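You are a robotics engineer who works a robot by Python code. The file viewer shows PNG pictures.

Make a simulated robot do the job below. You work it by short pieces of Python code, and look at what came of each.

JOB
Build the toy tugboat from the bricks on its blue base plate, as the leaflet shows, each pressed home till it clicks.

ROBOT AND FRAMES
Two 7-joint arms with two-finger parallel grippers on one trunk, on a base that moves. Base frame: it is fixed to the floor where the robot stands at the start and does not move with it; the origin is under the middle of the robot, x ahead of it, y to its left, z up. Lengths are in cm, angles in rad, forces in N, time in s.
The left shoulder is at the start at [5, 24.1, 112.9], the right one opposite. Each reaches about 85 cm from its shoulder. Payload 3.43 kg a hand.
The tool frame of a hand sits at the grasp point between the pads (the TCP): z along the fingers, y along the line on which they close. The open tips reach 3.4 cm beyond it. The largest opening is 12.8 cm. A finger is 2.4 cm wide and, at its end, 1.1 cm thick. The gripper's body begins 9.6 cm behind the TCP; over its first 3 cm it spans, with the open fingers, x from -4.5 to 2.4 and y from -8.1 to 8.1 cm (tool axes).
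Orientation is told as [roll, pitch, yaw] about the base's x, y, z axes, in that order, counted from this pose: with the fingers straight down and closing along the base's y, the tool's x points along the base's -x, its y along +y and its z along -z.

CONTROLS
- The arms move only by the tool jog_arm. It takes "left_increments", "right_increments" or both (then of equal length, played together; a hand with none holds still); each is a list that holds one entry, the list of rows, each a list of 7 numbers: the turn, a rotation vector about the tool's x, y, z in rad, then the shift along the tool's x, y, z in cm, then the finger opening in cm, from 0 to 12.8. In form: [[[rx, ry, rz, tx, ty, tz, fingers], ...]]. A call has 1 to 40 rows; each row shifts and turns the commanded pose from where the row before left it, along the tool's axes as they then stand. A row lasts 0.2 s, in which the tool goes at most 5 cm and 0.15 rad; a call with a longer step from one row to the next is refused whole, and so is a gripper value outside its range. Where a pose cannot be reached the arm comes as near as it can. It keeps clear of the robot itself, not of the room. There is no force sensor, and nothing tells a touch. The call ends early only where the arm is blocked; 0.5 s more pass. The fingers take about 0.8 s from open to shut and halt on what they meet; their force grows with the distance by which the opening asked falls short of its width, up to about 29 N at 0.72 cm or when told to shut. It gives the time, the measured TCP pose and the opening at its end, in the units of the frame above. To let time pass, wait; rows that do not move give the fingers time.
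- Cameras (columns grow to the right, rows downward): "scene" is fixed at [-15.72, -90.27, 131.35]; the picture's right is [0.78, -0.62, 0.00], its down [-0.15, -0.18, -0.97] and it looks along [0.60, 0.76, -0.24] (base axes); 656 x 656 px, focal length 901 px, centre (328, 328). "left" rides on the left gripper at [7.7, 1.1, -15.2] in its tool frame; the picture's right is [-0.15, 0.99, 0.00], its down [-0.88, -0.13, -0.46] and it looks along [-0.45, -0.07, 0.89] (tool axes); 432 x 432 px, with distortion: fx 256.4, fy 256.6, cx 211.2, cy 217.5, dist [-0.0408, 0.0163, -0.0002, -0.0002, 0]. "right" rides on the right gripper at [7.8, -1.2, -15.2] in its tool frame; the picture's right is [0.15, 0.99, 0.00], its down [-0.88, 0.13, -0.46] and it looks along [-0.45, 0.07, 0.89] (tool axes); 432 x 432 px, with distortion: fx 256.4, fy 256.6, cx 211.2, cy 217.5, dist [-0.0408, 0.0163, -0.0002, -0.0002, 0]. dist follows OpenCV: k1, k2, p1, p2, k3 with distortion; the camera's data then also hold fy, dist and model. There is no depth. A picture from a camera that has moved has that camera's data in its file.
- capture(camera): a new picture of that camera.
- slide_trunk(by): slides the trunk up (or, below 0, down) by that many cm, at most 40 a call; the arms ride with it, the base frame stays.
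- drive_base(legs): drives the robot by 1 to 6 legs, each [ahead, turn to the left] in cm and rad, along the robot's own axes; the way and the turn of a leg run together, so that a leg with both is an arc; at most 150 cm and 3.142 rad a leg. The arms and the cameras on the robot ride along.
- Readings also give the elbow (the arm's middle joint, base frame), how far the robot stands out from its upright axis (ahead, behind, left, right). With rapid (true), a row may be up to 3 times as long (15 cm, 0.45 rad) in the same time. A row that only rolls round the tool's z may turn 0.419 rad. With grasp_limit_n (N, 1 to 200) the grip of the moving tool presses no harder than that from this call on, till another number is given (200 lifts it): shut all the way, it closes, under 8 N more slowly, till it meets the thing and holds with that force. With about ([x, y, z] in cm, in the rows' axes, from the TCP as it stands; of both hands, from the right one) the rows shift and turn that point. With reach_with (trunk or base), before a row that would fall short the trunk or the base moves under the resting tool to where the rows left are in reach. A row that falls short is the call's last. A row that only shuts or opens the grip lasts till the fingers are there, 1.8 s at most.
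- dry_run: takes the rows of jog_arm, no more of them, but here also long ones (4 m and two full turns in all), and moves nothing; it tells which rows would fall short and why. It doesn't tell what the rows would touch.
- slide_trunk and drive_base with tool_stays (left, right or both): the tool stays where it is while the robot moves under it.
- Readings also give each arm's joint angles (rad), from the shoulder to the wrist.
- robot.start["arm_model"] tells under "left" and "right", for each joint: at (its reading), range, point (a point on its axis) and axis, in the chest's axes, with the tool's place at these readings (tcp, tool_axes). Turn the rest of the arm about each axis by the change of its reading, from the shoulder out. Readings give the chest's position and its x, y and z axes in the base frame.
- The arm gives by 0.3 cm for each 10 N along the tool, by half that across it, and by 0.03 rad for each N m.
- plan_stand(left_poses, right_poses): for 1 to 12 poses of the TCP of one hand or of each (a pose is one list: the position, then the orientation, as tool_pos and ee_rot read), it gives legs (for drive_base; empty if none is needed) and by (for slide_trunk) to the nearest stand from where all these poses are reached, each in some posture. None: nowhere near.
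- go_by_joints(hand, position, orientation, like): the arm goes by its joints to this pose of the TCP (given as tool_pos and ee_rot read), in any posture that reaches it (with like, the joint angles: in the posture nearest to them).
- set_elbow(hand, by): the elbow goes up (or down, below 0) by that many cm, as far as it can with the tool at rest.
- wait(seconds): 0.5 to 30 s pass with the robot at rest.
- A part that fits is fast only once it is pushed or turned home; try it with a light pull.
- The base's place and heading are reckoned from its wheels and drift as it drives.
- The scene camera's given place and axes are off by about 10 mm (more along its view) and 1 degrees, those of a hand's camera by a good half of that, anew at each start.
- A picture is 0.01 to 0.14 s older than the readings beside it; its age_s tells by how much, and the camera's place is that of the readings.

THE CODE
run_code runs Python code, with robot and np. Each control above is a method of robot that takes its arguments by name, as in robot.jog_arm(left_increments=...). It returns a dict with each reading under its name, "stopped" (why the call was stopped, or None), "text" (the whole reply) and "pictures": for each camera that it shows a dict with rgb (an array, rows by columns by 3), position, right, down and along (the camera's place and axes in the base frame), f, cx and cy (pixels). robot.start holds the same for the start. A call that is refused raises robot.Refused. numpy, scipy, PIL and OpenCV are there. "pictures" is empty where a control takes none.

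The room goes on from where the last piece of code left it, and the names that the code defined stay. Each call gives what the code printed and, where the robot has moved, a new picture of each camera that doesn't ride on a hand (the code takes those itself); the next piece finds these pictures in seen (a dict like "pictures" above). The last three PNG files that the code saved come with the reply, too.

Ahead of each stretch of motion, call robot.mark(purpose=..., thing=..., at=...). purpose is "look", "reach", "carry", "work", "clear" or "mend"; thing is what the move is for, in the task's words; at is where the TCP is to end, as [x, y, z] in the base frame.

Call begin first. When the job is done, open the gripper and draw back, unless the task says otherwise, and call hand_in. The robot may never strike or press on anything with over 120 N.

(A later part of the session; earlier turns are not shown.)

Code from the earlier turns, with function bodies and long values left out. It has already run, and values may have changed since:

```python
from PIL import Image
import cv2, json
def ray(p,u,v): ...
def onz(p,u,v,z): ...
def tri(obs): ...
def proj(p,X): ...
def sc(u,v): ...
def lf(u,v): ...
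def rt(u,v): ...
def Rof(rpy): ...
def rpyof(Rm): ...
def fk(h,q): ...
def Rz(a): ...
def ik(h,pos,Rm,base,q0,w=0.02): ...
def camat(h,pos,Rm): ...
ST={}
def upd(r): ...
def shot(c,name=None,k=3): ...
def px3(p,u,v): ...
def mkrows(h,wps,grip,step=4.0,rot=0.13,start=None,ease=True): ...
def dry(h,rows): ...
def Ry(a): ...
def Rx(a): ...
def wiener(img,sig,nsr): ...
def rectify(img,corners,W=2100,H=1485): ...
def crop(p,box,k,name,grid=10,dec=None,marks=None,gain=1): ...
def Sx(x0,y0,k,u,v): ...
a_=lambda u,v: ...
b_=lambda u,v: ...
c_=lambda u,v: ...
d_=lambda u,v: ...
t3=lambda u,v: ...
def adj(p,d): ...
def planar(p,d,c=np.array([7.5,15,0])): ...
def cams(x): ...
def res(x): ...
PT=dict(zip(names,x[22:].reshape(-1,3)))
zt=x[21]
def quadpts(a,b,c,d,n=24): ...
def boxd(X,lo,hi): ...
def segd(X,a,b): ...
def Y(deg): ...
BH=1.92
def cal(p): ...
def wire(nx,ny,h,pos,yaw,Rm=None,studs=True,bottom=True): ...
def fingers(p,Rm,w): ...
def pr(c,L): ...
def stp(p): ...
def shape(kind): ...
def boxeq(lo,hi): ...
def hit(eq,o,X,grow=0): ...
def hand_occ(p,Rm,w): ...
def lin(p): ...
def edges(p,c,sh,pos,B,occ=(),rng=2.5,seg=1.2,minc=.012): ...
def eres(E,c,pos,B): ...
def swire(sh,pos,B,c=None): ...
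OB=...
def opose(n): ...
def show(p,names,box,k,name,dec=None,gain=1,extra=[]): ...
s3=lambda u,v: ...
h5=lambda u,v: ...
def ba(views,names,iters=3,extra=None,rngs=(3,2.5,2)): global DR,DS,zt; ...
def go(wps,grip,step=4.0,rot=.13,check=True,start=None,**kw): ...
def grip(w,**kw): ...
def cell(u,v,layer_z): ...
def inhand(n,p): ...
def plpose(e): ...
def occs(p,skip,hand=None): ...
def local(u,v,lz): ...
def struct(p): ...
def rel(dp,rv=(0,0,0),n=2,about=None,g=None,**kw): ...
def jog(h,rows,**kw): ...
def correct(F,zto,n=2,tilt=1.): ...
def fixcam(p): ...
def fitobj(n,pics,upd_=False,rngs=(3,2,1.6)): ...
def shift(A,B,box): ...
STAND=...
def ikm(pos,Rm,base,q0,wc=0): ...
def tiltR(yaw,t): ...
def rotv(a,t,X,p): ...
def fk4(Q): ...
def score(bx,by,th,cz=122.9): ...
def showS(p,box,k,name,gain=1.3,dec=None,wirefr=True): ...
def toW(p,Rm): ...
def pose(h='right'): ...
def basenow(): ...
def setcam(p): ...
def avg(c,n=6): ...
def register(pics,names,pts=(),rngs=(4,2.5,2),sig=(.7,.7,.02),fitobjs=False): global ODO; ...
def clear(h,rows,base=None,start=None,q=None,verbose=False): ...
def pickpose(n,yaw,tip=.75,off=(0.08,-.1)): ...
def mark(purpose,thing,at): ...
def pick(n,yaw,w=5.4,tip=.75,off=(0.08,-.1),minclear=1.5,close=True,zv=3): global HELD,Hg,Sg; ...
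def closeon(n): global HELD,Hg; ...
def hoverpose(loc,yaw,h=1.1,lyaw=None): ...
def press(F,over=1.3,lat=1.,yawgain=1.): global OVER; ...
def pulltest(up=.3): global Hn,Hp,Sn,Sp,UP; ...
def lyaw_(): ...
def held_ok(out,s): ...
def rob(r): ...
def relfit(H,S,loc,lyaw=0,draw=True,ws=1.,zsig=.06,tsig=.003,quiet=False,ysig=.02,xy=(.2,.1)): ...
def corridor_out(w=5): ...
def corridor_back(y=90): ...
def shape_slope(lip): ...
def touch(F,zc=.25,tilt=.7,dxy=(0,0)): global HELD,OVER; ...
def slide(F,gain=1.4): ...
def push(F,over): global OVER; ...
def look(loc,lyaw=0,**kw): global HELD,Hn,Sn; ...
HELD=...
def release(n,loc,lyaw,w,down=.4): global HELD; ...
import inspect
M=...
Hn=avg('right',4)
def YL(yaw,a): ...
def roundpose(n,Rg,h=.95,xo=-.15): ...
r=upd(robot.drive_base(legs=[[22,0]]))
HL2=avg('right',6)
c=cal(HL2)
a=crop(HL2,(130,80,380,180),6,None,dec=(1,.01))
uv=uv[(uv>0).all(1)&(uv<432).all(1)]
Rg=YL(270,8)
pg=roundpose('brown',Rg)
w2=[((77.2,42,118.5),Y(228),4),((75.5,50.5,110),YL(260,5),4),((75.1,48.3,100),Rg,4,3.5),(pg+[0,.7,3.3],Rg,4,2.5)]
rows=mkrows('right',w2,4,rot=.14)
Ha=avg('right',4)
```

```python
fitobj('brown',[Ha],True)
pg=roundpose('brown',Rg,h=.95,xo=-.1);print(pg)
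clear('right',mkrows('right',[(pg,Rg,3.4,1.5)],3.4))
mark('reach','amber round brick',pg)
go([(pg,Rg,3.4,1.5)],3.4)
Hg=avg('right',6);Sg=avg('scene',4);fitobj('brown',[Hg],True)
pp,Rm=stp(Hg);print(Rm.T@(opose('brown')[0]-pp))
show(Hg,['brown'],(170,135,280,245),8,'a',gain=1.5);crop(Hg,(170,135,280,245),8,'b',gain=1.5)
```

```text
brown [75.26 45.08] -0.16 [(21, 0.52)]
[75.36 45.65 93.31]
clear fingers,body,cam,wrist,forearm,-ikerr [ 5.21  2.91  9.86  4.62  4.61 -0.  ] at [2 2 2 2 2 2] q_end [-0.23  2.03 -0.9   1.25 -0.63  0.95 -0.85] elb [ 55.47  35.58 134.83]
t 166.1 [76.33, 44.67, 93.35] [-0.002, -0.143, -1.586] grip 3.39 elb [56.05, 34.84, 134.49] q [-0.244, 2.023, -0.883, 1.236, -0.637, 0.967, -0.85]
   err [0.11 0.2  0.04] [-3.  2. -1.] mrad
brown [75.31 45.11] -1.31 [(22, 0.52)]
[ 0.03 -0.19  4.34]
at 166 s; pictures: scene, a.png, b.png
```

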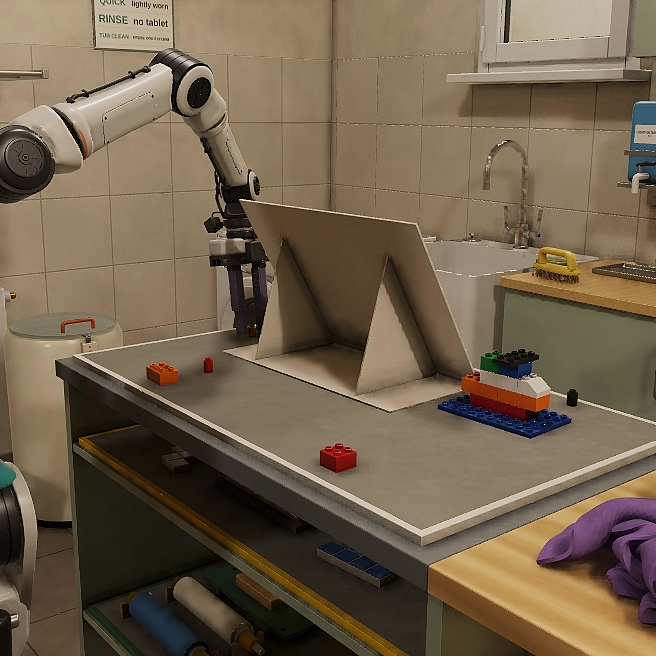

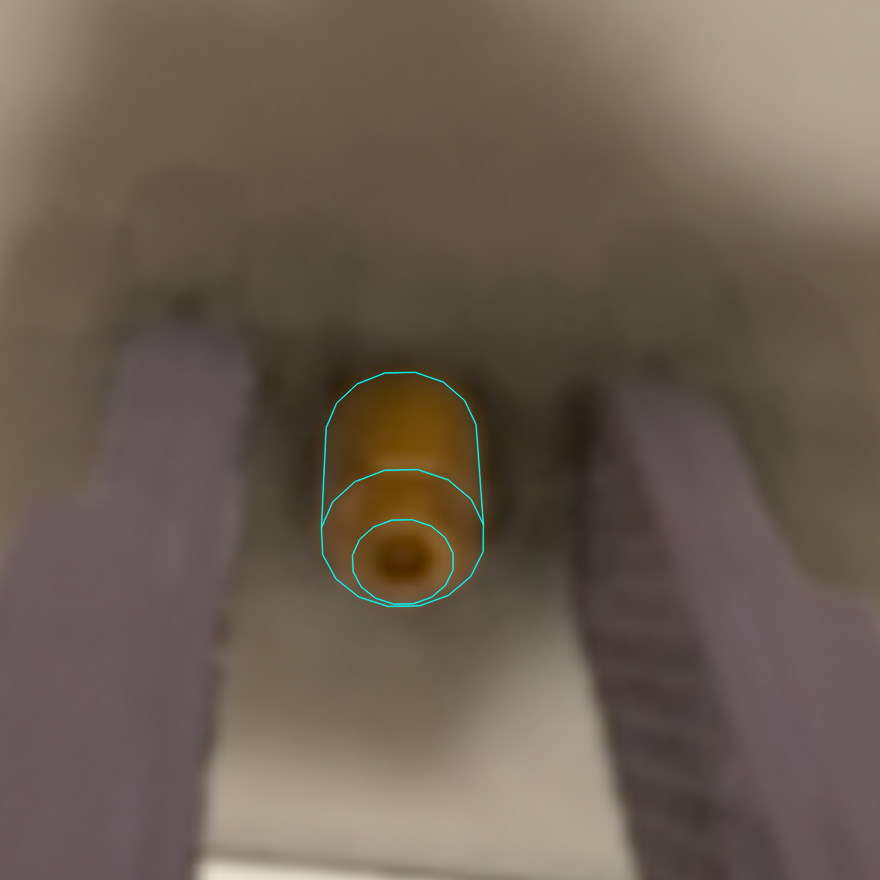

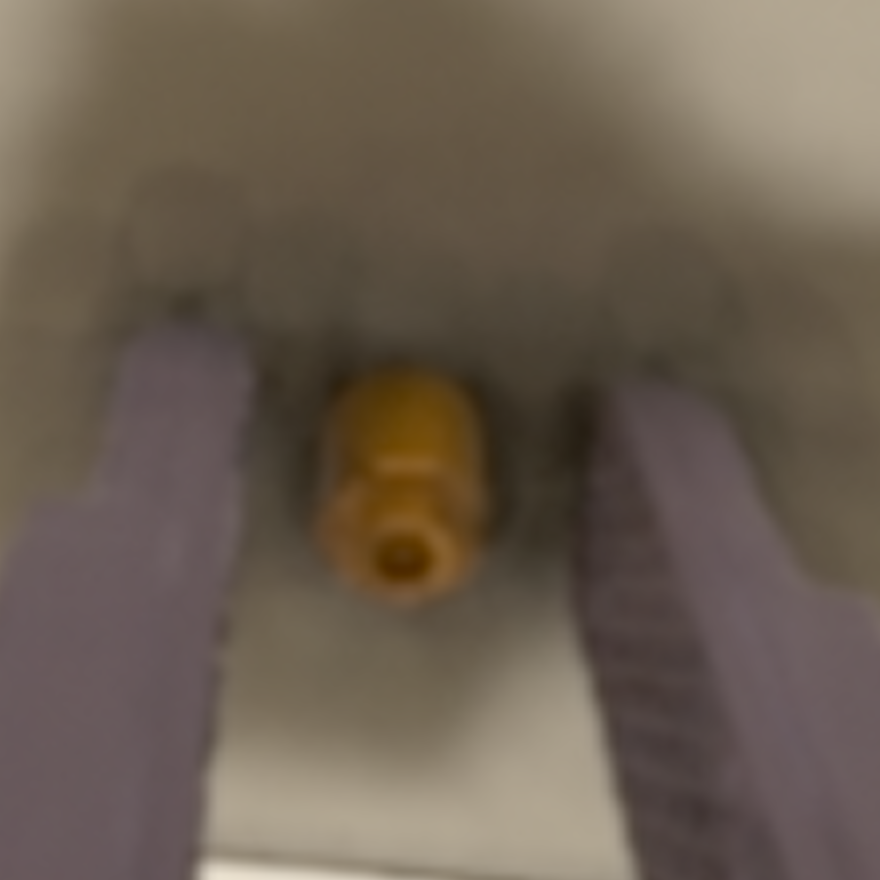

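```python
mark('reach','amber round brick',pose()[0])
closeon('brown')
Hc=avg('right',6);pp,Rm=stp(Hc)
crop(Hc,(170,135,280,245),8,'a',gain=1.6,marks=swire(HELD[0],pp+Rm@HELD[1],Rm@HELD[2],cal(Hc)))
print(HELD[1],HELD[2])
```

```text
brown [75.31 45.11] -1.69 [(22, 0.52)]
in hand before closing [ 0.03 -0.19  4.34]
t 167.2 [76.33, 44.68, 93.35] [-0.002, -0.143, -1.586] grip 1.44 elb [56.05, 34.84, 134.49] q [-0.243, 2.025, -0.885, 1.236, -0.637, 0.967, -0.85]
[ 0.03 -0.1   4.34] [[-0.03  0.99 -0.14]
 [ 1.    0.03 -0.  ]
 [ 0.   -0.14 -0.99]]
at 167 s; pictures: scene, g.png, a.png
```

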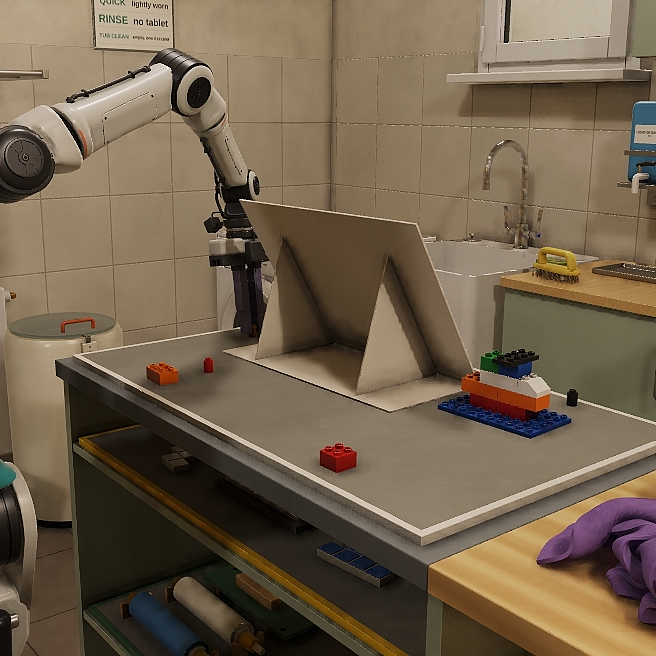

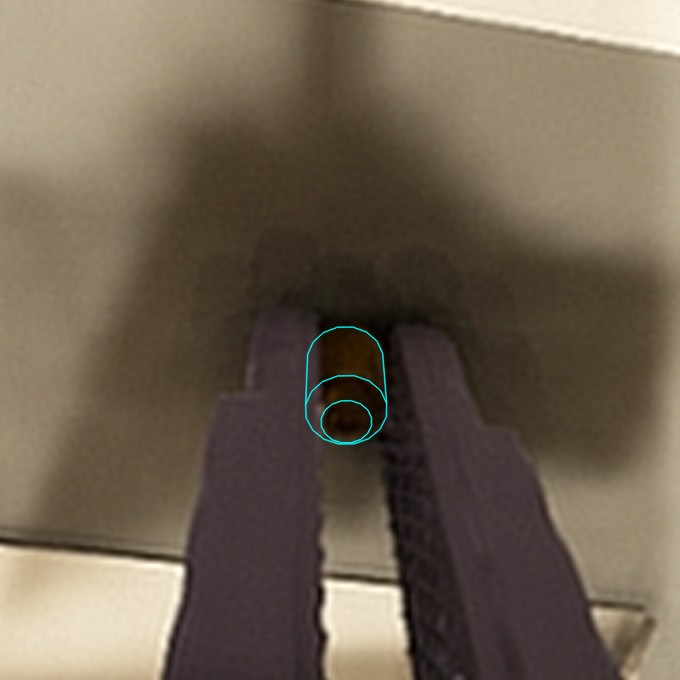

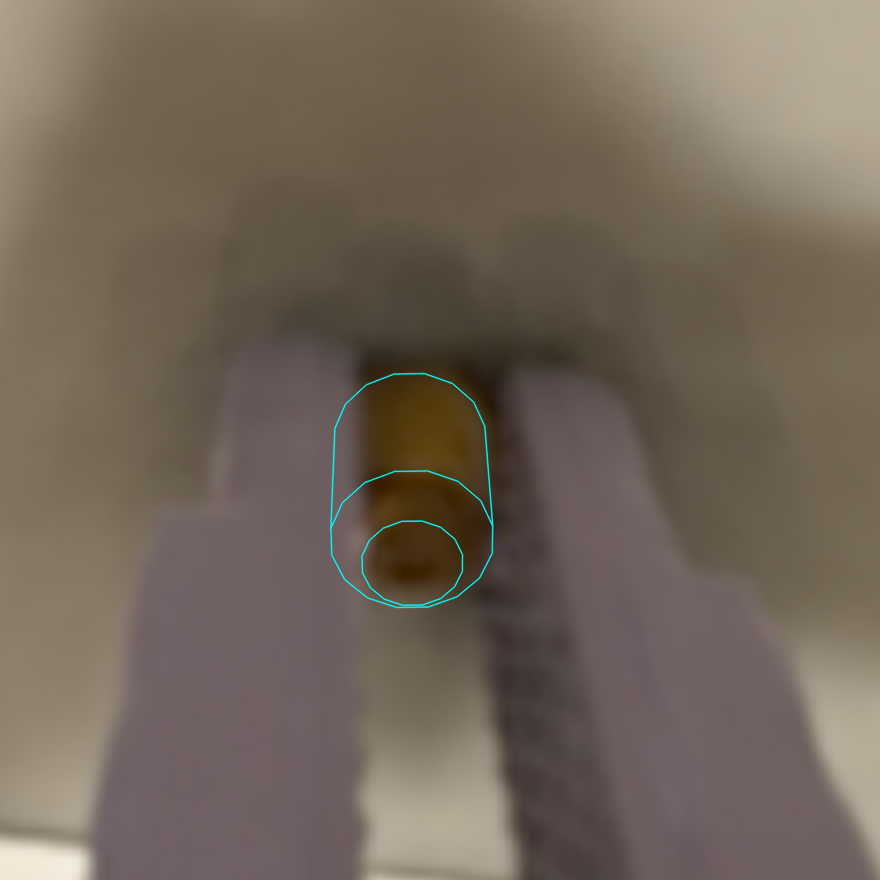

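```python
print({k:v for k,v in robot.start.items() if k not in('pictures','text','arm_model')})
ims=[robot.start['pictures'][k]['rgb'] for k in robot.start['pictures']]
print([(k,v['rgb'].shape) for k,v in robot.start['pictures'].items()])
L=robot.capture(camera='left')['pictures']['left']['rgb']
row=[cv2.resize(np.array(i,np.uint8),(600,600)) for i in ims]+[cv2.resize(np.array(L,np.uint8),(600,600))]
while len(row)<4: row.append(row[-1]*0)
Image.fromarray(np.vstack([np.hstack(row[:2]),np.hstack(row[2:4])])).save('a.png')
P=[(n,v) for n,v in globals().items() if isinstance(v,dict) and 'rgb' in v and 'st' in v]
for n,v in P: print(n,v.get('cam'),v['st'].get('time_s'),v['st'].get('robot x, y, heading'),v['st'].get('stands out'),np.round(v['position'],0),np.round(v['along'],2))
```

```text
{'stopped': None, 'time_s': 0.0, 'left_tool_pos': [35.5, 11.56, 119.55], 'left_ee_rot': [-0.003, 0.0, 0.002], 'left_grip_width': 12.8, 'left_joint angles': [2.201, 0.499, -1.367, 1.63, 2.208, -1.991, 1.332], 'left_elbow': [27.53, 37.28, 129.62], 'right_tool_pos': [26.56, -15.06, 114.52], 'right_ee_rot': [0.001, 0.0, -0.001], 'right_grip_width': 12.81, 'right_joint angles': [-0.255, 2.489, 1.054, 2.075, -0.536, 1.539, -2.025], 'right_elbow': [12.44, -41.25, 137.39], 'trunk travel left (down, up)': [-30.0, 10.1], 'robot x, y, heading': [0.3, -0.19, 0.001], 'stands out': [40.0, 28.0, 43.8, 48.5], 'chest position': [-0.01, -0.04, 112.83], 'chest axes': [[1.0, 0.0, 0.0], [0.0, 1.0, 0.0], [0.0, 0.0, 1.0]]}
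[('scene', (656, 656, 3)), ('right', (432, 432, 3)), ('left', (432, 432, 3))]
c right 161.9 [3.43, 26.69, 1.557] [40.1, 28.0, 43.8, 85.5] [ 86.  30. 135.] [-0.45 -0.1  -0.89]
A1 right 6.3 [7.52, 14.73, 1.067] [40.0, 28.0, 43.8, 48.5] [ 31.  23. 140.] [ 0.16  0.42 -0.89]
L1 left 6.3 [7.52, 14.73, 1.067] [40.0, 28.0, 43.8, 48.5] [ 10.  45. 145.] [ 0.28  0.36 -0.89]
B1 right 12.7 [7.52, 14.73, 1.067] [47.1, 28.0, 43.8, 72.0] [ 90.  19. 133.] [-0.67 -0.02 -0.74]
S2 scene 12.7 [7.52, 14.73, 1.067] [47.1, 28.0, 43.8, 72.0] [-16. -90. 131.] [ 0.6   0.76 -0.24]
L0 left 0.0 [0.3, -0.19, 0.001] [40.0, 28.0, 43.8, 48.5] [ 28.  13. 135.] [ 0.45 -0.07 -0.89]
R0_ right 0.0 [0.3, -0.19, 0.001] [40.0, 28.0, 43.8, 48.5] [ 19. -16. 130.] [ 0.45  0.07 -0.89]
SC scene 12.7 [7.52, 14.73, 1.067] [47.1, 28.0, 43.8, 72.0] [-17. -90. 131.] [ 0.61  0.75 -0.24]
H1 right 16.2 [7.52, 14.73, 1.067] [39.9, 28.0, 43.9, 54.2] [ 58.  -3. 115.] [-0.03  0.45 -0.89]
S3 scene 16.2 [7.52, 14.73, 1.067] [39.9, 28.0, 43.9, 54.2] [-16. -90. 131.] [ 0.6   0.76 -0.24]
H2 right 17.7 [7.52, 14.73, 1.067] [39.9, 28.0, 43.8, 58.6] [ 61.  -5. 108.] [-0.03  0.46 -0.89]
S4 scene 17.7 [7.52, 14.73, 1.067] [39.9, 28.0, 43.8, 58.6] [-16. -90. 131.] [ 0.6   0.76 -0.24]
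H3 right 18.7 [7.52, 14.73, 1.067] [39.9, 28.0, 43.8, 58.6] [ 61.  -5. 108.] [-0.03  0.46 -0.89]
S5 scene 18.7 [7.52, 14.73, 1.067] [39.9, 28.0, 43.8, 58.6] [-16. -90. 131.] [ 0.6   0.76 -0.24]
H4 right 21.3 [7.52, 14.73, 1.067] [39.9, 28.0, 43.8, 63.4] [ 61. -16. 113.] [-0.05  0.45 -0.89]
S6 scene 23.4 [7.52, 14.73, 1.067] [39.9, 28.0, 43.8, 81.0] [-16. -90. 131.] [ 0.6   0.76 -0.24]
H5 right 23.4 [7.52, 14.73, 1.067] [39.9, 28.0, 43.8, 81.0] [ 79. -20. 110.] [-0.08  0.46 -0.89]
Hn right 156.5 [2.38, 5.4, 1.559] [40.0, 30.1, 43.8, 81.1] [ 79. -22. 116.] [-0.1   0.45 -0.89]
Sn scene 159.9 [2.37, 5.4, 1.559] [40.0, 28.0, 43.8, 85.4] [-16. -90. 131.] [ 0.6   0.76 -0.24]
Hp right 154.7 [2.37, 5.4, 1.559] [40.1, 30.1, 44.1, 80.9] [ 79. -23. 116.] [-0.09  0.45 -0.89]
Sp scene 154.7 [2.37, 5.4, 1.559] [40.1, 30.1, 44.1, 80.9] [-16. -90. 131.] [ 0.6   0.76 -0.24]
Hg right 166.1 [3.43, 26.73, 1.557] [40.0, 28.0, 43.8, 79.1] [ 74.  56. 107.] [ 0.06 -0.57 -0.82]
Sprev scene 70.2 [3.06, 5.18, 1.567] [40.0, 28.0, 43.9, 81.2] [-16. -90. 131.] [ 0.6   0.76 -0.24]
Sb scene 91.8 [3.05, 5.18, 1.567] [40.0, 29.7, 43.9, 81.4] [-16. -90. 131.] [ 0.6   0.76 -0.24]
Hq right 114.2 [2.38, 5.4, 1.559] [40.0, 28.0, 43.7, 65.0] [ 62.   0. 111.] [-0.06  0.46 -0.89]
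St scene 140.5 [2.37, 5.4, 1.559] [40.0, 30.1, 43.8, 81.1] [-16. -90. 131.] [ 0.6   0.76 -0.24]
HL right 159.9 [2.37, 5.4, 1.559] [40.0, 28.0, 43.8, 85.4] [ 86.   8. 135.] [-0.44 -0.11 -0.89]
HL2 right 161.9 [3.43, 26.69, 1.557] [40.1, 28.0, 43.8, 85.5] [ 86.  29. 135.] [-0.44 -0.1  -0.89]
Ha right 165.1 [3.43, 26.73, 1.557] [40.0, 28.0, 43.8, 78.6] [ 74.  56. 111.] [ 0.07 -0.57 -0.82]
Sg scene 166.1 [3.43, 26.73, 1.557] [40.0, 28.0, 43.8, 79.1] [-16. -90. 131.] [ 0.6   0.76 -0.24]
Hc right 167.2 [3.43, 26.73, 1.557] [40.0, 28.0, 43.8, 79.1] [ 74.  56. 107.] [ 0.06 -0.57 -0.82]
at 167 s; pictures: a.png
```

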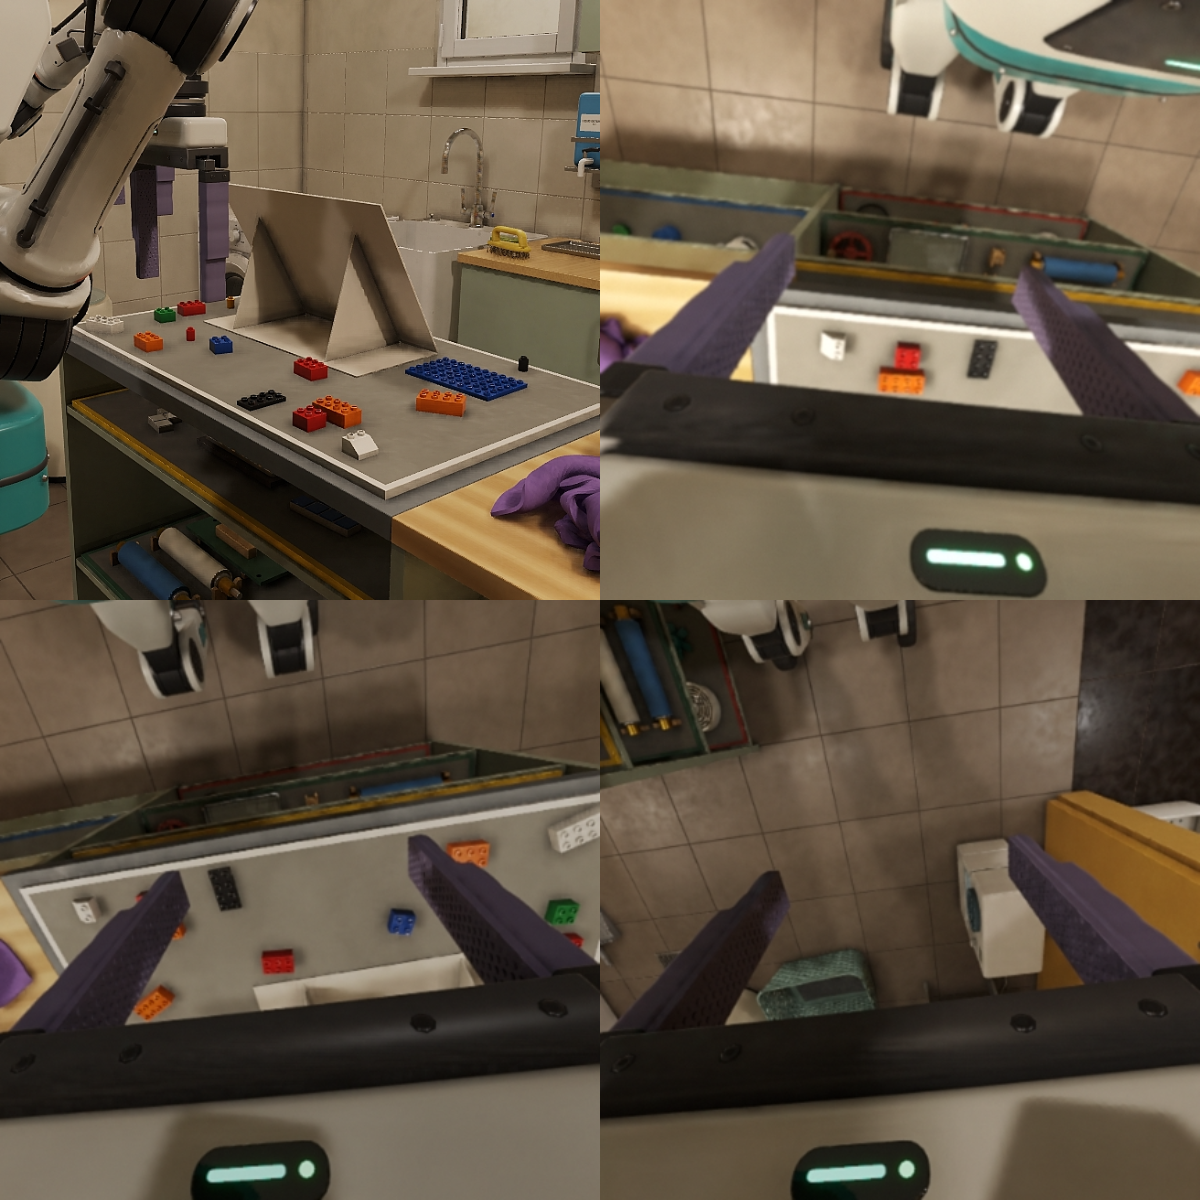

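```python
def arcs(b,legs,n=8):
    x,y,th,cz=b;out=[]
    for L,a in legs:
        for i in range(n):
            th2=th+a/n;x+=L/n*np.cos((th+th2)/2);y+=L/n*np.sin((th+th2)/2);th=th2;out.append((x,y,th,cz))
    return out
p,Rm=pose()
w3=[(p+[0,.7,3.3],Rm,0,2),((75.3,48.3,101),Rm,0,3.5),((75.8,49.5,111),YL(250,6),0),((77.5,42,120),YL(205,3),0)]
rows=mkrows('right',w3,0,rot=.14);print(len(rows),dry('right',rows));q3=clear('right',rows)
b0=basenow();legs=[[-31,.25],[-9,-.46]]
rp=Rz(-b0[2])@(np.array(w3[-1][0])-[b0[0],b0[1],0]);RR=Rz(-b0[2])@w3[-1][1]
for b in arcs(b0,legs,5):
    hp=Rz(b[2])@rp+[b[0],b[1],0];X=(STAND-hp)@(Rz(b[2])@RR)
    print(np.round(b[:3],2),hp.round(1),round(boxd(X,(-1.2,-2.5,-9.6),(1.2,2.5,4.4)),1))
b1=b;st=(hp,Rz(b[2])@RR)
P0,B0=opose('plate');loc=local(3,2,4*BH)
Rh=YL(93,8);ph=P0+B0@loc+[0,0,1.2]-Rh@HELD[1];print(ph)
w4=[((79,-15,113),YL(135,5),0),(ph+[0,-.5,3],YL(97,8),0),(ph,Rh,0,2)]
rows=mkrows('right',w4,0,rot=.14,start=st);print(len(rows));q4=clear('right',rows,base=b1,start=st,q=q3,verbose=True)
for yw in (93,65):
    Rb=YL(yw,8);pb=roundpose('blackr',Rb)
    rows=mkrows('right',[(ph+[0,0,2],Rh),(pb+[0,0,8],Rb),(pb,Rb)],0,start=(ph,Rh));clear('right',rows,base=b1,start=(ph,Rh),q=q4)
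Rr=YL(93,8);pr_=roundpose('redr',Rr)
rows=mkrows('right',[((72,-14,106),Rh),((63,-10,100),Rh),((60,2,97),Rh),(pr_+[1,-5,4],Rr),(pr_,Rr)],0,start=(ph+[0,0,4],Rh));clear('right',rows,base=b1,start=(ph+[0,0,4],Rh),q=q4,verbose=True)
```

```text
12 every row is in reach
clear fingers,body,cam,wrist,forearm,-ikerr [ 5.44  3.44 10.4   5.39  5.88 -0.  ] at [0 0 0 0 0 4] q_end [-0.04  2.36 -1.13  0.9  -0.27  1.55 -0.1 ] elb [ 50.05  33.16 143.84]
[ 2.96 20.54  1.62] [ 76.8  39.5 120. ] 5.1
[ 3.4  14.35  1.67] [ 76.2  37.  120. ] 4.3
[4.15 8.2  1.72] [ 75.7  34.4 120. ] 3.8
[5.2  2.09 1.77] [ 75.4  31.9 120. ] 3.4
[ 6.56 -3.96  1.82] [ 75.1  29.3 120. ] 3.1
[ 6.92 -5.73  1.72] [ 78.3  21.1 120. ] 5.8
[ 7.11 -7.52  1.63] [ 80.6  12.6 120. ] 7.8
[ 7.14 -9.32  1.54] [ 82.2   4.  120. ] 9.2
[  7.   -11.11   1.45] [ 83.   -4.7 120. ] 9.9
[  6.7  -12.88   1.36] [ 82.9 -13.5 120. ] 13.5
[ 76.27 -11.56 102.83]
14
[ 82.4 -14.  119.3] [13.1 16.8 23.8 22.2 26.9 -0. ] [-0.03  2.38 -1.18  0.95 -0.24  1.52  0.01] lim 2 0.19 elb [ 54. -17. 144.]
[ 81.9 -14.4 118.6] [12.9 16.4 23.6 21.6 26.7 -0. ] [-0.03  2.4  -1.21  1.   -0.21  1.48  0.13] lim 2 0.17 elb [ 53. -17. 145.]
[ 81.4 -14.7 117.7] [12.6 16.  23.3 21.  26.4 -0. ] [-0.03  2.41 -1.25  1.06 -0.17  1.44  0.24] lim 2 0.15 elb [ 53. -17. 145.]
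[ 80.9 -14.8 116.8] [12.3 15.6 22.9 20.2 25.9 -0. ] [-0.03  2.43 -1.28  1.11 -0.13  1.4   0.35] lim 2 0.13 elb [ 53. -16. 145.]
[ 80.3 -14.9 115.8] [12.  15.3 22.5 19.4 25.3 -0. ] [-0.04  2.45 -1.31  1.16 -0.09  1.36  0.46] lim 2 0.12 elb [ 53. -16. 146.]
[ 79.8 -15.  114.7] [11.7 14.9 22.1 18.6 24.6 -0. ] [-0.06  2.46 -1.34  1.22 -0.05  1.31  0.57] lim 2 0.11 elb [ 52. -16. 146.]
[ 79.3 -15.  113.6] [11.4 14.4 21.6 17.7 23.8 -0. ] [-0.08  2.47 -1.36  1.27 -0.    1.27  0.67] lim 2 0.09 elb [ 52. -15. 146.]
[ 78.7 -14.9 112.4] [11.1 13.7 21.  16.8 22.9 -0. ] [-0.09  2.48 -1.38  1.33  0.05  1.22  0.77] lim 2 0.08 elb [ 52. -15. 146.]
[ 78.  -14.5 111.1] [10.4 12.6 19.9 15.6 21.7 -0. ] [-0.11  2.5  -1.39  1.39  0.1   1.16  0.87] lim 2 0.07 elb [ 52. -14. 146.]
[ 77.3 -13.7 109.7] [ 9.6 11.  18.3 14.1 20.2 -0. ] [-0.14  2.51 -1.4   1.46  0.15  1.1   0.97] lim 2 0.06 elb [ 52. -14. 147.]
[ 76.7 -12.9 108.2] [ 8.7  9.3 16.7 12.5 18.5 -0. ] [-0.17  2.51 -1.39  1.52  0.21  1.03  1.07] lim 2 0.05 elb [ 52. -13. 147.]
[ 76.3 -12.3 106.5] [ 8.1  7.8 15.3 11.2 16.9 -0. ] [-0.2   2.51 -1.38  1.57  0.27  0.97  1.17] lim 2 0.06 elb [ 52. -12. 146.]
[ 76.3 -11.8 104.8] [ 7.8  6.9 14.4 10.3 15.4 -0. ] [-0.23  2.49 -1.37  1.59  0.3   0.92  1.23] lim 2 0.08 elb [ 52. -12. 146.]
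[ 76.3 -11.6 102.8] [ 7.6  6.3 13.7  9.5 14.  -0. ] [-0.25  2.46 -1.35  1.61  0.32  0.86  1.25] lim 2 0.11 elb [ 53. -12. 145.]
clear fingers,body,cam,wrist,forearm,-ikerr [ 7.56  6.3  13.72  9.45 13.97 -0.  ] at [13 13 13 13 13  0] q_end [-0.25  2.46 -1.35  1.61  0.32  0.86  1.25] elb [ 53.25 -11.79 145.09]
clear fingers,body,cam,wrist,forearm,-ikerr [ 7.69  6.42 14.18 10.15 14.07 -0.  ] at [0 0 0 0 7 4] q_end [-0.4   1.83 -1.2   0.71  0.19  1.13  1.31] elb [ 61.73 -16.59 128.51]
clear fingers,body,cam,wrist,forearm,-ikerr [ 7.84  6.17 14.16 10.26 13.68 -0.  ] at [0 0 0 0 6 3] q_end [-0.48  1.93 -1.25  0.9   0.37  0.98  1.71] elb [ 61.33 -14.77 130.99]
[ 72.9 -13.8 106.2] [ 9.8  8.5 15.7 11.2 16.8 -0. ] [ 0.35  2.52 -1.35  1.74 -0.43  0.91  1.78] lim 2 0.05 elb [ 49. -25. 146.]
[ 69.5 -13.7 104.9] [10.3  8.1 15.1 10.1 15.4 -0. ] [ 0.69  2.52 -1.35  1.9  -0.83  0.99  2.1 ] lim 2 0.05 elb [ 47. -32. 142.]
[ 66.  -12.3 102.5] [10.   6.5 13.4  8.7 13.2 -0. ] [ 0.81  2.52 -1.39  2.05 -1.01  0.96  2.29] lim 2 0.05 elb [ 47. -34. 140.]
[ 63.3 -10.4 100.3] [ 9.5  4.9 11.9  7.9 11.3 -0. ] [ 0.77  2.49 -1.39  2.16 -1.07  0.85  2.41] lim 2 0.07 elb [ 48. -33. 140.]
[62.  -7.9 99. ] [ 8.9  3.  10.   6.8  9.4 -0. ] [ 0.71  2.44 -1.35  2.21 -1.13  0.79  2.54] lim 2 0.13 elb [ 49. -32. 140.]
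[61.  -4.  97.8] [ 8.6  2.6  7.2  5.4  7.3 -0. ] [ 0.62  2.33 -1.24  2.23 -1.21  0.75  2.72] lim 2 0.23 elb [ 52. -29. 140.]
[60.3  0.2 97.1] [ 5.4  3.6  5.2  5.2  6.4 -0. ] [ 0.54  2.22 -1.1   2.21 -1.29  0.78  2.91] lim 7 0.1 elb [ 55. -27. 138.]
[59.7  4.1 97. ] [ 4.5  4.1  5.4  5.8  6.9 -0. ] [ 0.19  2.24 -0.83  2.18 -1.18  0.65  2.95] lim 7 0.05 elb [ 56. -21. 141.]
[59.1  8.1 97.1] [ 5.1  4.5  5.8  6.3  7.3 -0. ] [-0.08  2.3  -0.6   2.12 -1.03  0.57  2.95] lim 7 0.05 elb [ 55. -15. 143.]
[58.6 12.2 97.1] [ 7.9  4.8  6.2  6.7  7.7 -0. ] [-0.27  2.35 -0.42  2.04 -0.92  0.55  2.95] lim 7 0.05 elb [ 55. -11. 143.]
[58.2 16.3 97.2] [11.   5.1  6.6  7.   8.1 -0. ] [-0.42  2.39 -0.27  1.95 -0.83  0.56  2.95] lim 7 0.05 elb [ 55.  -7. 143.]
[57.7 20.2 97.3] [10.9  5.4  6.9  7.4  8.4 -0. ] [-0.55  2.43 -0.14  1.84 -0.76  0.6   2.95] lim 7 0.05 elb [ 54.  -4. 142.]
[57.2 23.8 97.3] [ 8.5  5.8  7.3  7.8  8.8 -0. ] [-0.66  2.47 -0.03  1.73 -0.71  0.64  2.95] lim 7 0.05 elb [ 54.  -1. 141.]
[56.7 27.1 96.4] [ 7.1  6.7  8.   8.3  9.  -0. ] [-0.77  2.51  0.06  1.62 -0.66  0.66  2.95] lim 7 0.05 elb [ 53.   2. 140.]
[56.  30.  93.3] [ 6.5  6.7  9.5  8.9  8.4 -0.5] [-0.94  2.52  0.17  1.49 -0.67  0.67  2.95] lim 7 0.05 elb [ 53.   4. 136.]
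clear fingers,body,cam,wrist,forearm,-ikerr [ 4.46  2.65  5.19  5.2   6.42 -0.5 ] at [ 7  5  6  6  6 14] q_end [-0.94  2.52  0.17  1.49 -0.67  0.67  2.95] elb [ 53.4    4.22 136.42]
at 167 s; pictures: scene
```

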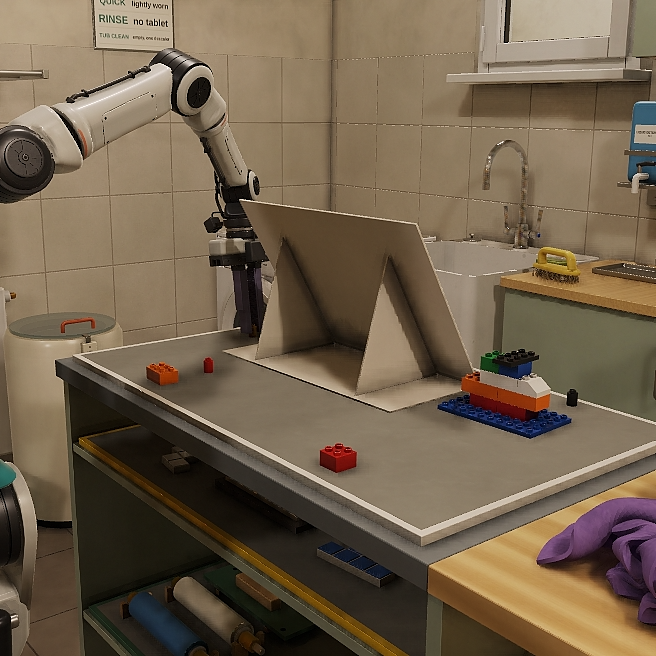

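```python
w3[-1]=((78,42,120.5),YL(205,3),0)
mark('carry','amber round brick',w3[-1][0])
go(w3,0,rot=.14)
print(ST['right_grip_width'])
Ht=avg('right',4);pp,Rm=stp(Ht)
crop(Ht,(170,135,280,245),8,'a',gain=1.2,marks=swire(HELD[0],pp+Rm@HELD[1],Rm@HELD[2],cal(Ht)))
mark('carry','amber round brick',(83.4,-13.5,120.5))
r=upd(robot.drive_base(legs=[[-31,.24],[-9,-.45]]));print(r['stopped'],basenow(),pose()[0],ST['time_s'])
HR=avg('right',5);c=cal(HR);M=[]
for s_,pos,B,k in struct(HR): M+=[m for m in swire(s_,pos,B,c) if len(m)<10]
crop(HR,(0,0,432,300),3,'b',marks=M+swire(OB['blackr'][0],*opose('blackr'),c)+swire(OB['red22'][0],*opose('red22'),c))
```

```text
t 170.2 [78.67, 40.83, 120.55] [0.004, -0.05, -2.723] grip 1.44 elb [50.93, 32.51, 143.52] q [-0.063, 2.349, -1.134, 0.848, -0.257, 1.581, -0.115]
   err [-0.13  0.04  0.05] [-3. -4. -3.] mrad
1.44
Traceback (most recent call last):
  File "code112", line 5, in <module>
    Ht=avg('right',4);pp,Rm=stp(Ht)
  File "code37", line 13, in avg
    p=_avg(c,n);p['gone']=set(GONE);p['held']=HELD;p['PL']=list(PL);fixcam(p);p['raw']=stp(p)
                                                                    ~~~~~~^^^
  File "code28", line 14, in fixcam
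    c=camat('right',p2,R2)
  File "code6", line 34, in camat
    return dict(position=np.array(pos)+Rm@CAM[h]['t'],right=C[:,0],down=C[:,1],along=C[:,2],f=256.4,fy=256.6,cx=211.2,cy=217.5,dist=P[h]['dist'])
                                                                                                                                    ~^^^
TypeError: list indices must be integers or slices, not str
at 170 s; pictures: scene
```

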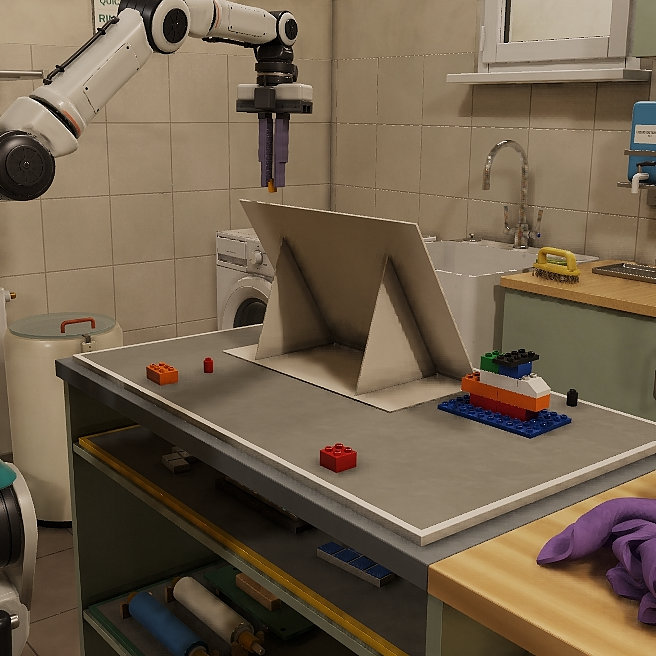

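```python
P=robot.start['pictures']
import dis,types
def gl(co):
    s={i.argval for i in dis.get_instructions(co) if i.opname=='LOAD_GLOBAL'}
    for k in co.co_consts:
        if isinstance(k,types.CodeType): s|=gl(k)
    return s
use={}
for n_,v_ in list(globals().items()):
    if isinstance(v_,types.FunctionType) and v_.__code__.co_filename.startswith('code'):
        for g_ in gl(v_.__code__):
            if g_ in globals() and not callable(globals()[g_]) and not isinstance(globals()[g_],types.ModuleType): use.setdefault(g_,[]).append(n_)
print({k:v[:4] for k,v in use.items()})
Ht=avg('right',4);pp,Rm=stp(Ht)
crop(Ht,(170,135,280,245),8,'a',gain=1.2,marks=swire(HELD[0],pp+Rm@HELD[1],Rm@HELD[2],cal(Ht)))
```

```text
{'S': ['sc'], 's': ['sc'], 'L': ['lf'], 'R': ['rt'], 'R0': ['Rof', 'rpyof'], 'AM': ['fk', 'ik', 'clear'], 'P': ['camat'], 'CAM': ['camat', 'fixcam'], 'ST': ['upd', 'pose', 'shot', 'jog'], 'SHOTS': ['shot', '_avg'], 'robot': ['shot', 'dry', 'jog', '_avg'], 'GR': ['mkrows', 'jog', 'rel'], 'PL': ['avg', 'release'], 'HELD': ['avg', 'closeon', 'hoverpose', 'lyaw_'], 'GONE': ['avg', 'closeon'], 'K': ['rectify'], 'DI': ['rectify'], 'V': ['cams'], 'OBS': ['res'], 'ZH': ['res'], 'pB': ['res'], 'c0': ['res'], 'FING': ['res'], 'names': ['res'], 'RB': ['res'], 'ODO': ['basenow', 'toW', 'register', 'mark'], 'STAND': ['clear', 'ikm'], 'DR': ['cal', 'ba', 'register'], 'DS': ['cal', 'ba'], 'PITCH': ['wire', 'shape', 'cell', 'local'], 'SR': ['wire', 'swire'], 'SH': ['wire', 'edges', 'swire'], 'BH': ['shape', 'shape_slope'], 'OB': ['opose', 'occs', 'show', 'ba'], 'zt': ['opose', 'ba', 'cell', 'fitobj'], 'FO': ['ba'], 'PT': ['ba'], 'PTOBS': ['ba'], 'PH': ['cell', 'local'], 'BIAS': ['relfit'], 'Sn': ['look', 'pulltest'], 'Hn': ['look', 'pulltest'], 'rgR': ['ikm'], 'PP': ['fk4'],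 'AT': ['fk4'], 'AA': ['fk4'], 'KT': ['score'], 'MGm': ['score'], 'TG': ['score'], 'Hg': ['closeon'], 'Sp': ['pulltest'], 'Hp': ['pulltest'], 'OVER': ['pulltest', 'push']}
at 170 s; pictures: a.png
```

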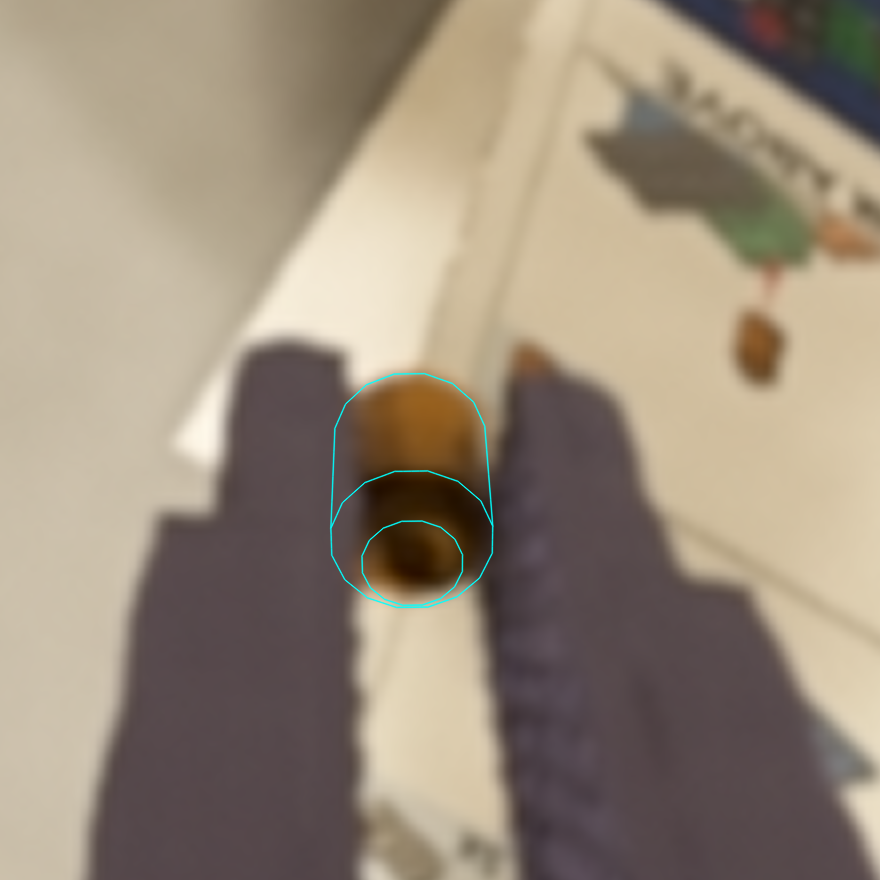

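```python
mark('carry','amber round brick',(83.4,-13.5,120.5))
r=upd(robot.drive_base(legs=[[-31,.24],[-9,-.45]]));print(r['stopped'],basenow(),pose()[0],ST['time_s'])
HR=avg('right',5);c=cal(HR);M=[]
for s_,pos,B,k in struct(HR): M+=[m for m in swire(s_,pos,B,c) if len(m)<10]
crop(HR,(0,0,432,300),3,'b',marks=M+swire(OB['blackr'][0],*opose('blackr'),c)+swire(OB['red22'][0],*opose('red22'),c))
```

```text
None (np.float64(6.499036203553261), np.float64(-13.267194844738317), np.float64(1.3663903399216748), np.float64(122.95)) [ 83.1  -13.25 120.53] 173.9
at 174 s; pictures: scene, b.png
```

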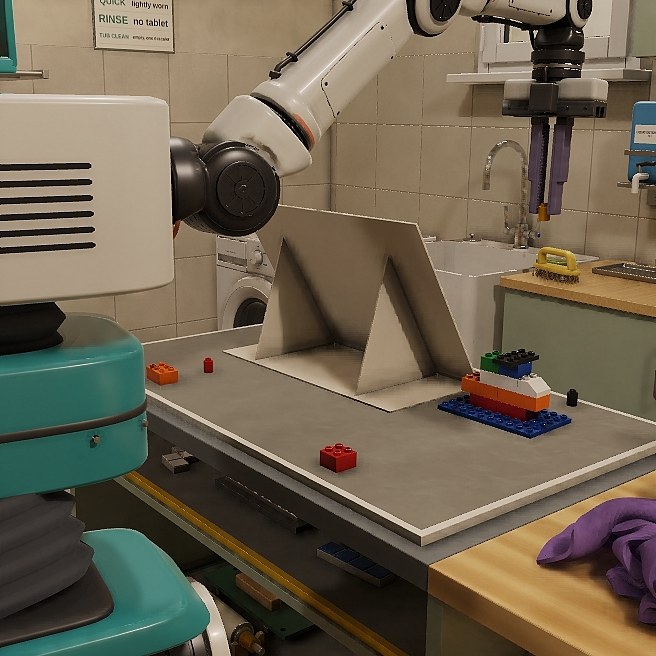

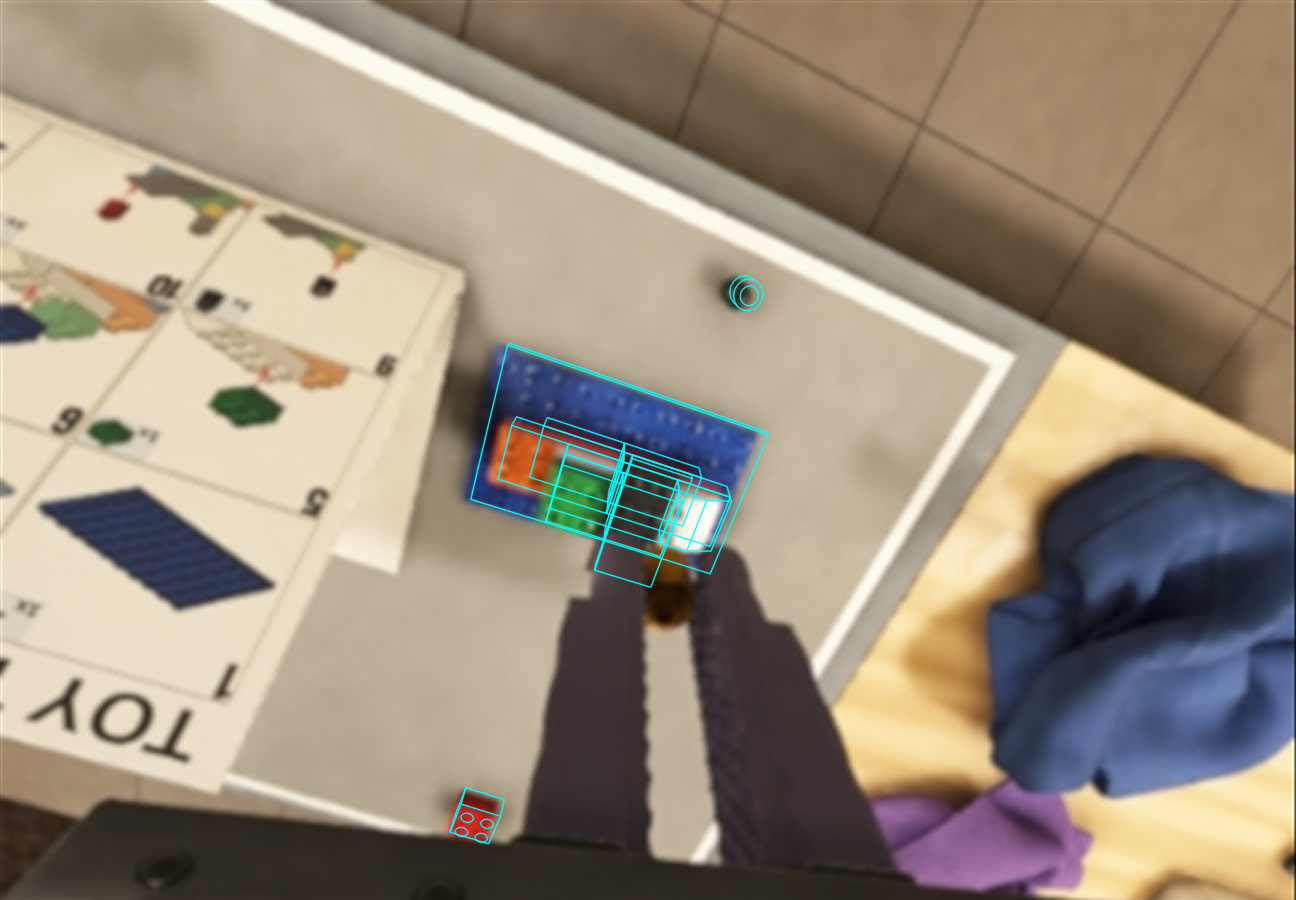

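```python
Sn=avg('scene',4);fitobj('plate',[Sn],True)
register([HR],['plate','red22','blackr'],[(HR,PT['baseFR'],np.array([398,573])/3),(HR,PT['topR'],np.array([219,790])/3)])
c=cal(HR);M=[]
for s_,pos,B,k in struct(HR): M+=[m for m in swire(s_,pos,B,c) if len(m)<10]
crop(HR,(120,70,300,290),5,'b',marks=M+swire(OB['blackr'][0],*opose('blackr'),c)+swire(OB['red22'][0],*opose('red22'),c))
print(pose()[0],basenow())
P0,B0=opose('plate');loc=local(3,2,4*BH)
Rh=YL(93,8);ph=P0+B0@loc+[0,0,1.4]-Rh@HELD[1];print(ph)
w4=[((79.5,-14.5,113),YL(135,5),0),(ph+[0.3,-.5,3],YL(97,8),0),(ph,Rh,0,2)]
rows=mkrows('right',w4,0,rot=.14);print(len(rows),dry('right',rows));q4=clear('right',rows)
```

```text
plate [ 77.27 -13.34] 3.06 [(41, 0.18)]
ODO [0.0897, 0.1057, 0.008] d [0.218, -0.035, -0.006] [('plate', 31, 0.24), ('red22', 15, 0.39), ('blackr', 28, 0.48)]
[ 83.31 -13.76 120.53] (np.float64(6.717016661283532), np.float64(-13.30181865967704), np.float64(1.3601480493759546), np.float64(122.94999999999999))
[ 76.27 -11.56 103.03]
14 every row is in reach
clear fingers,body,cam,wrist,forearm,-ikerr [ 7.58  6.31 13.75  9.51 14.09 -0.  ] at [13 13 13 13 13  0] q_end [-0.26  2.47 -1.35  1.61  0.34  0.87  1.25] elb [ 53.08 -11.7  145.07]
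at 174 s; pictures: scene, b.png
```

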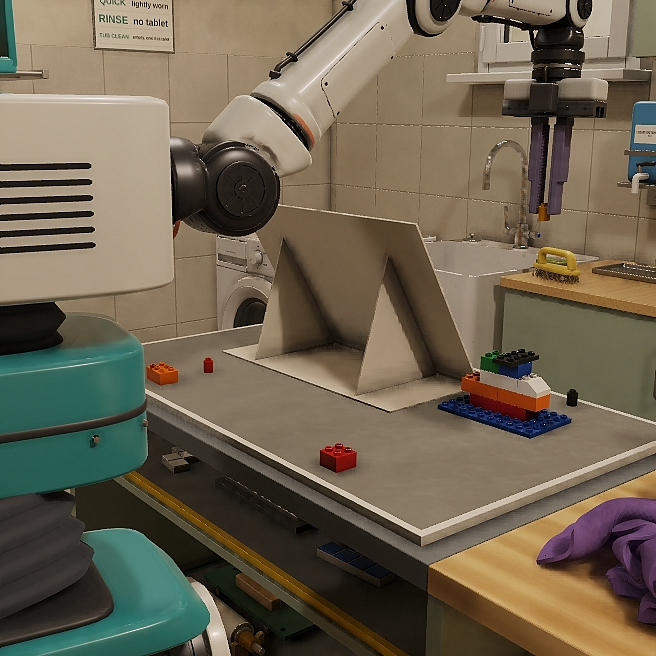

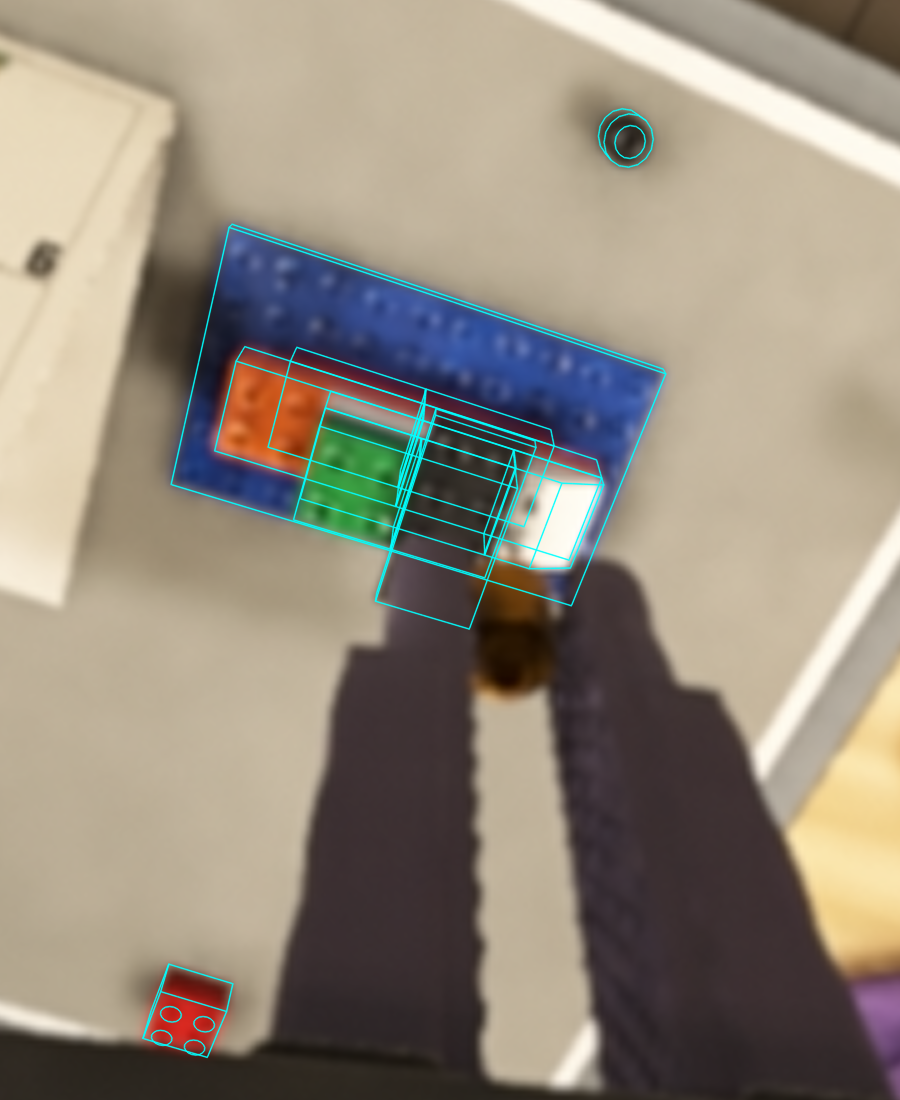

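```python
mark('carry','amber round brick',ph)
go(w4,0,rot=.14)
BIAS=np.zeros(3);LY=0
F=look(loc,LY,xy=(.05,.03))
crop(Hn,(150,60,300,250),6,'a',gain=1.3)
```

```text
t 177.2 [76.2, -12.16, 103.19] [0.003, -0.141, 1.62] grip 1.44 elb [52.89, -12.94, 145.29] q [-0.232, 2.461, -1.349, 1.599, 0.3, 0.874, 1.276]
   err [0.12 0.12 0.16] [1. 3. 5.] mrad
plate [ 77.26 -13.34] 3.04 [(42, 0.19)]
offset [-0.149 -0.106  1.537] rot deg [-0.09  0.44  0.  ] | cam [-0.17  -0.097  0.081] [0.3 1.7 0.6] inhand d [0.034 0.013 0.056] [-0.1 -0.7  0.9] bias [-0.01 -0.14]
   edges [(30, 0.22), (0, None), (0, None), (3, 0.21), (1, 0.48), (3, 0.14), (13, 0.54), (4, 0.36), (8, 0.26), (14, 0.63)] held 16 0.45 scene 6 0.33
at 177 s; pictures: scene, fit.png, a.png
```

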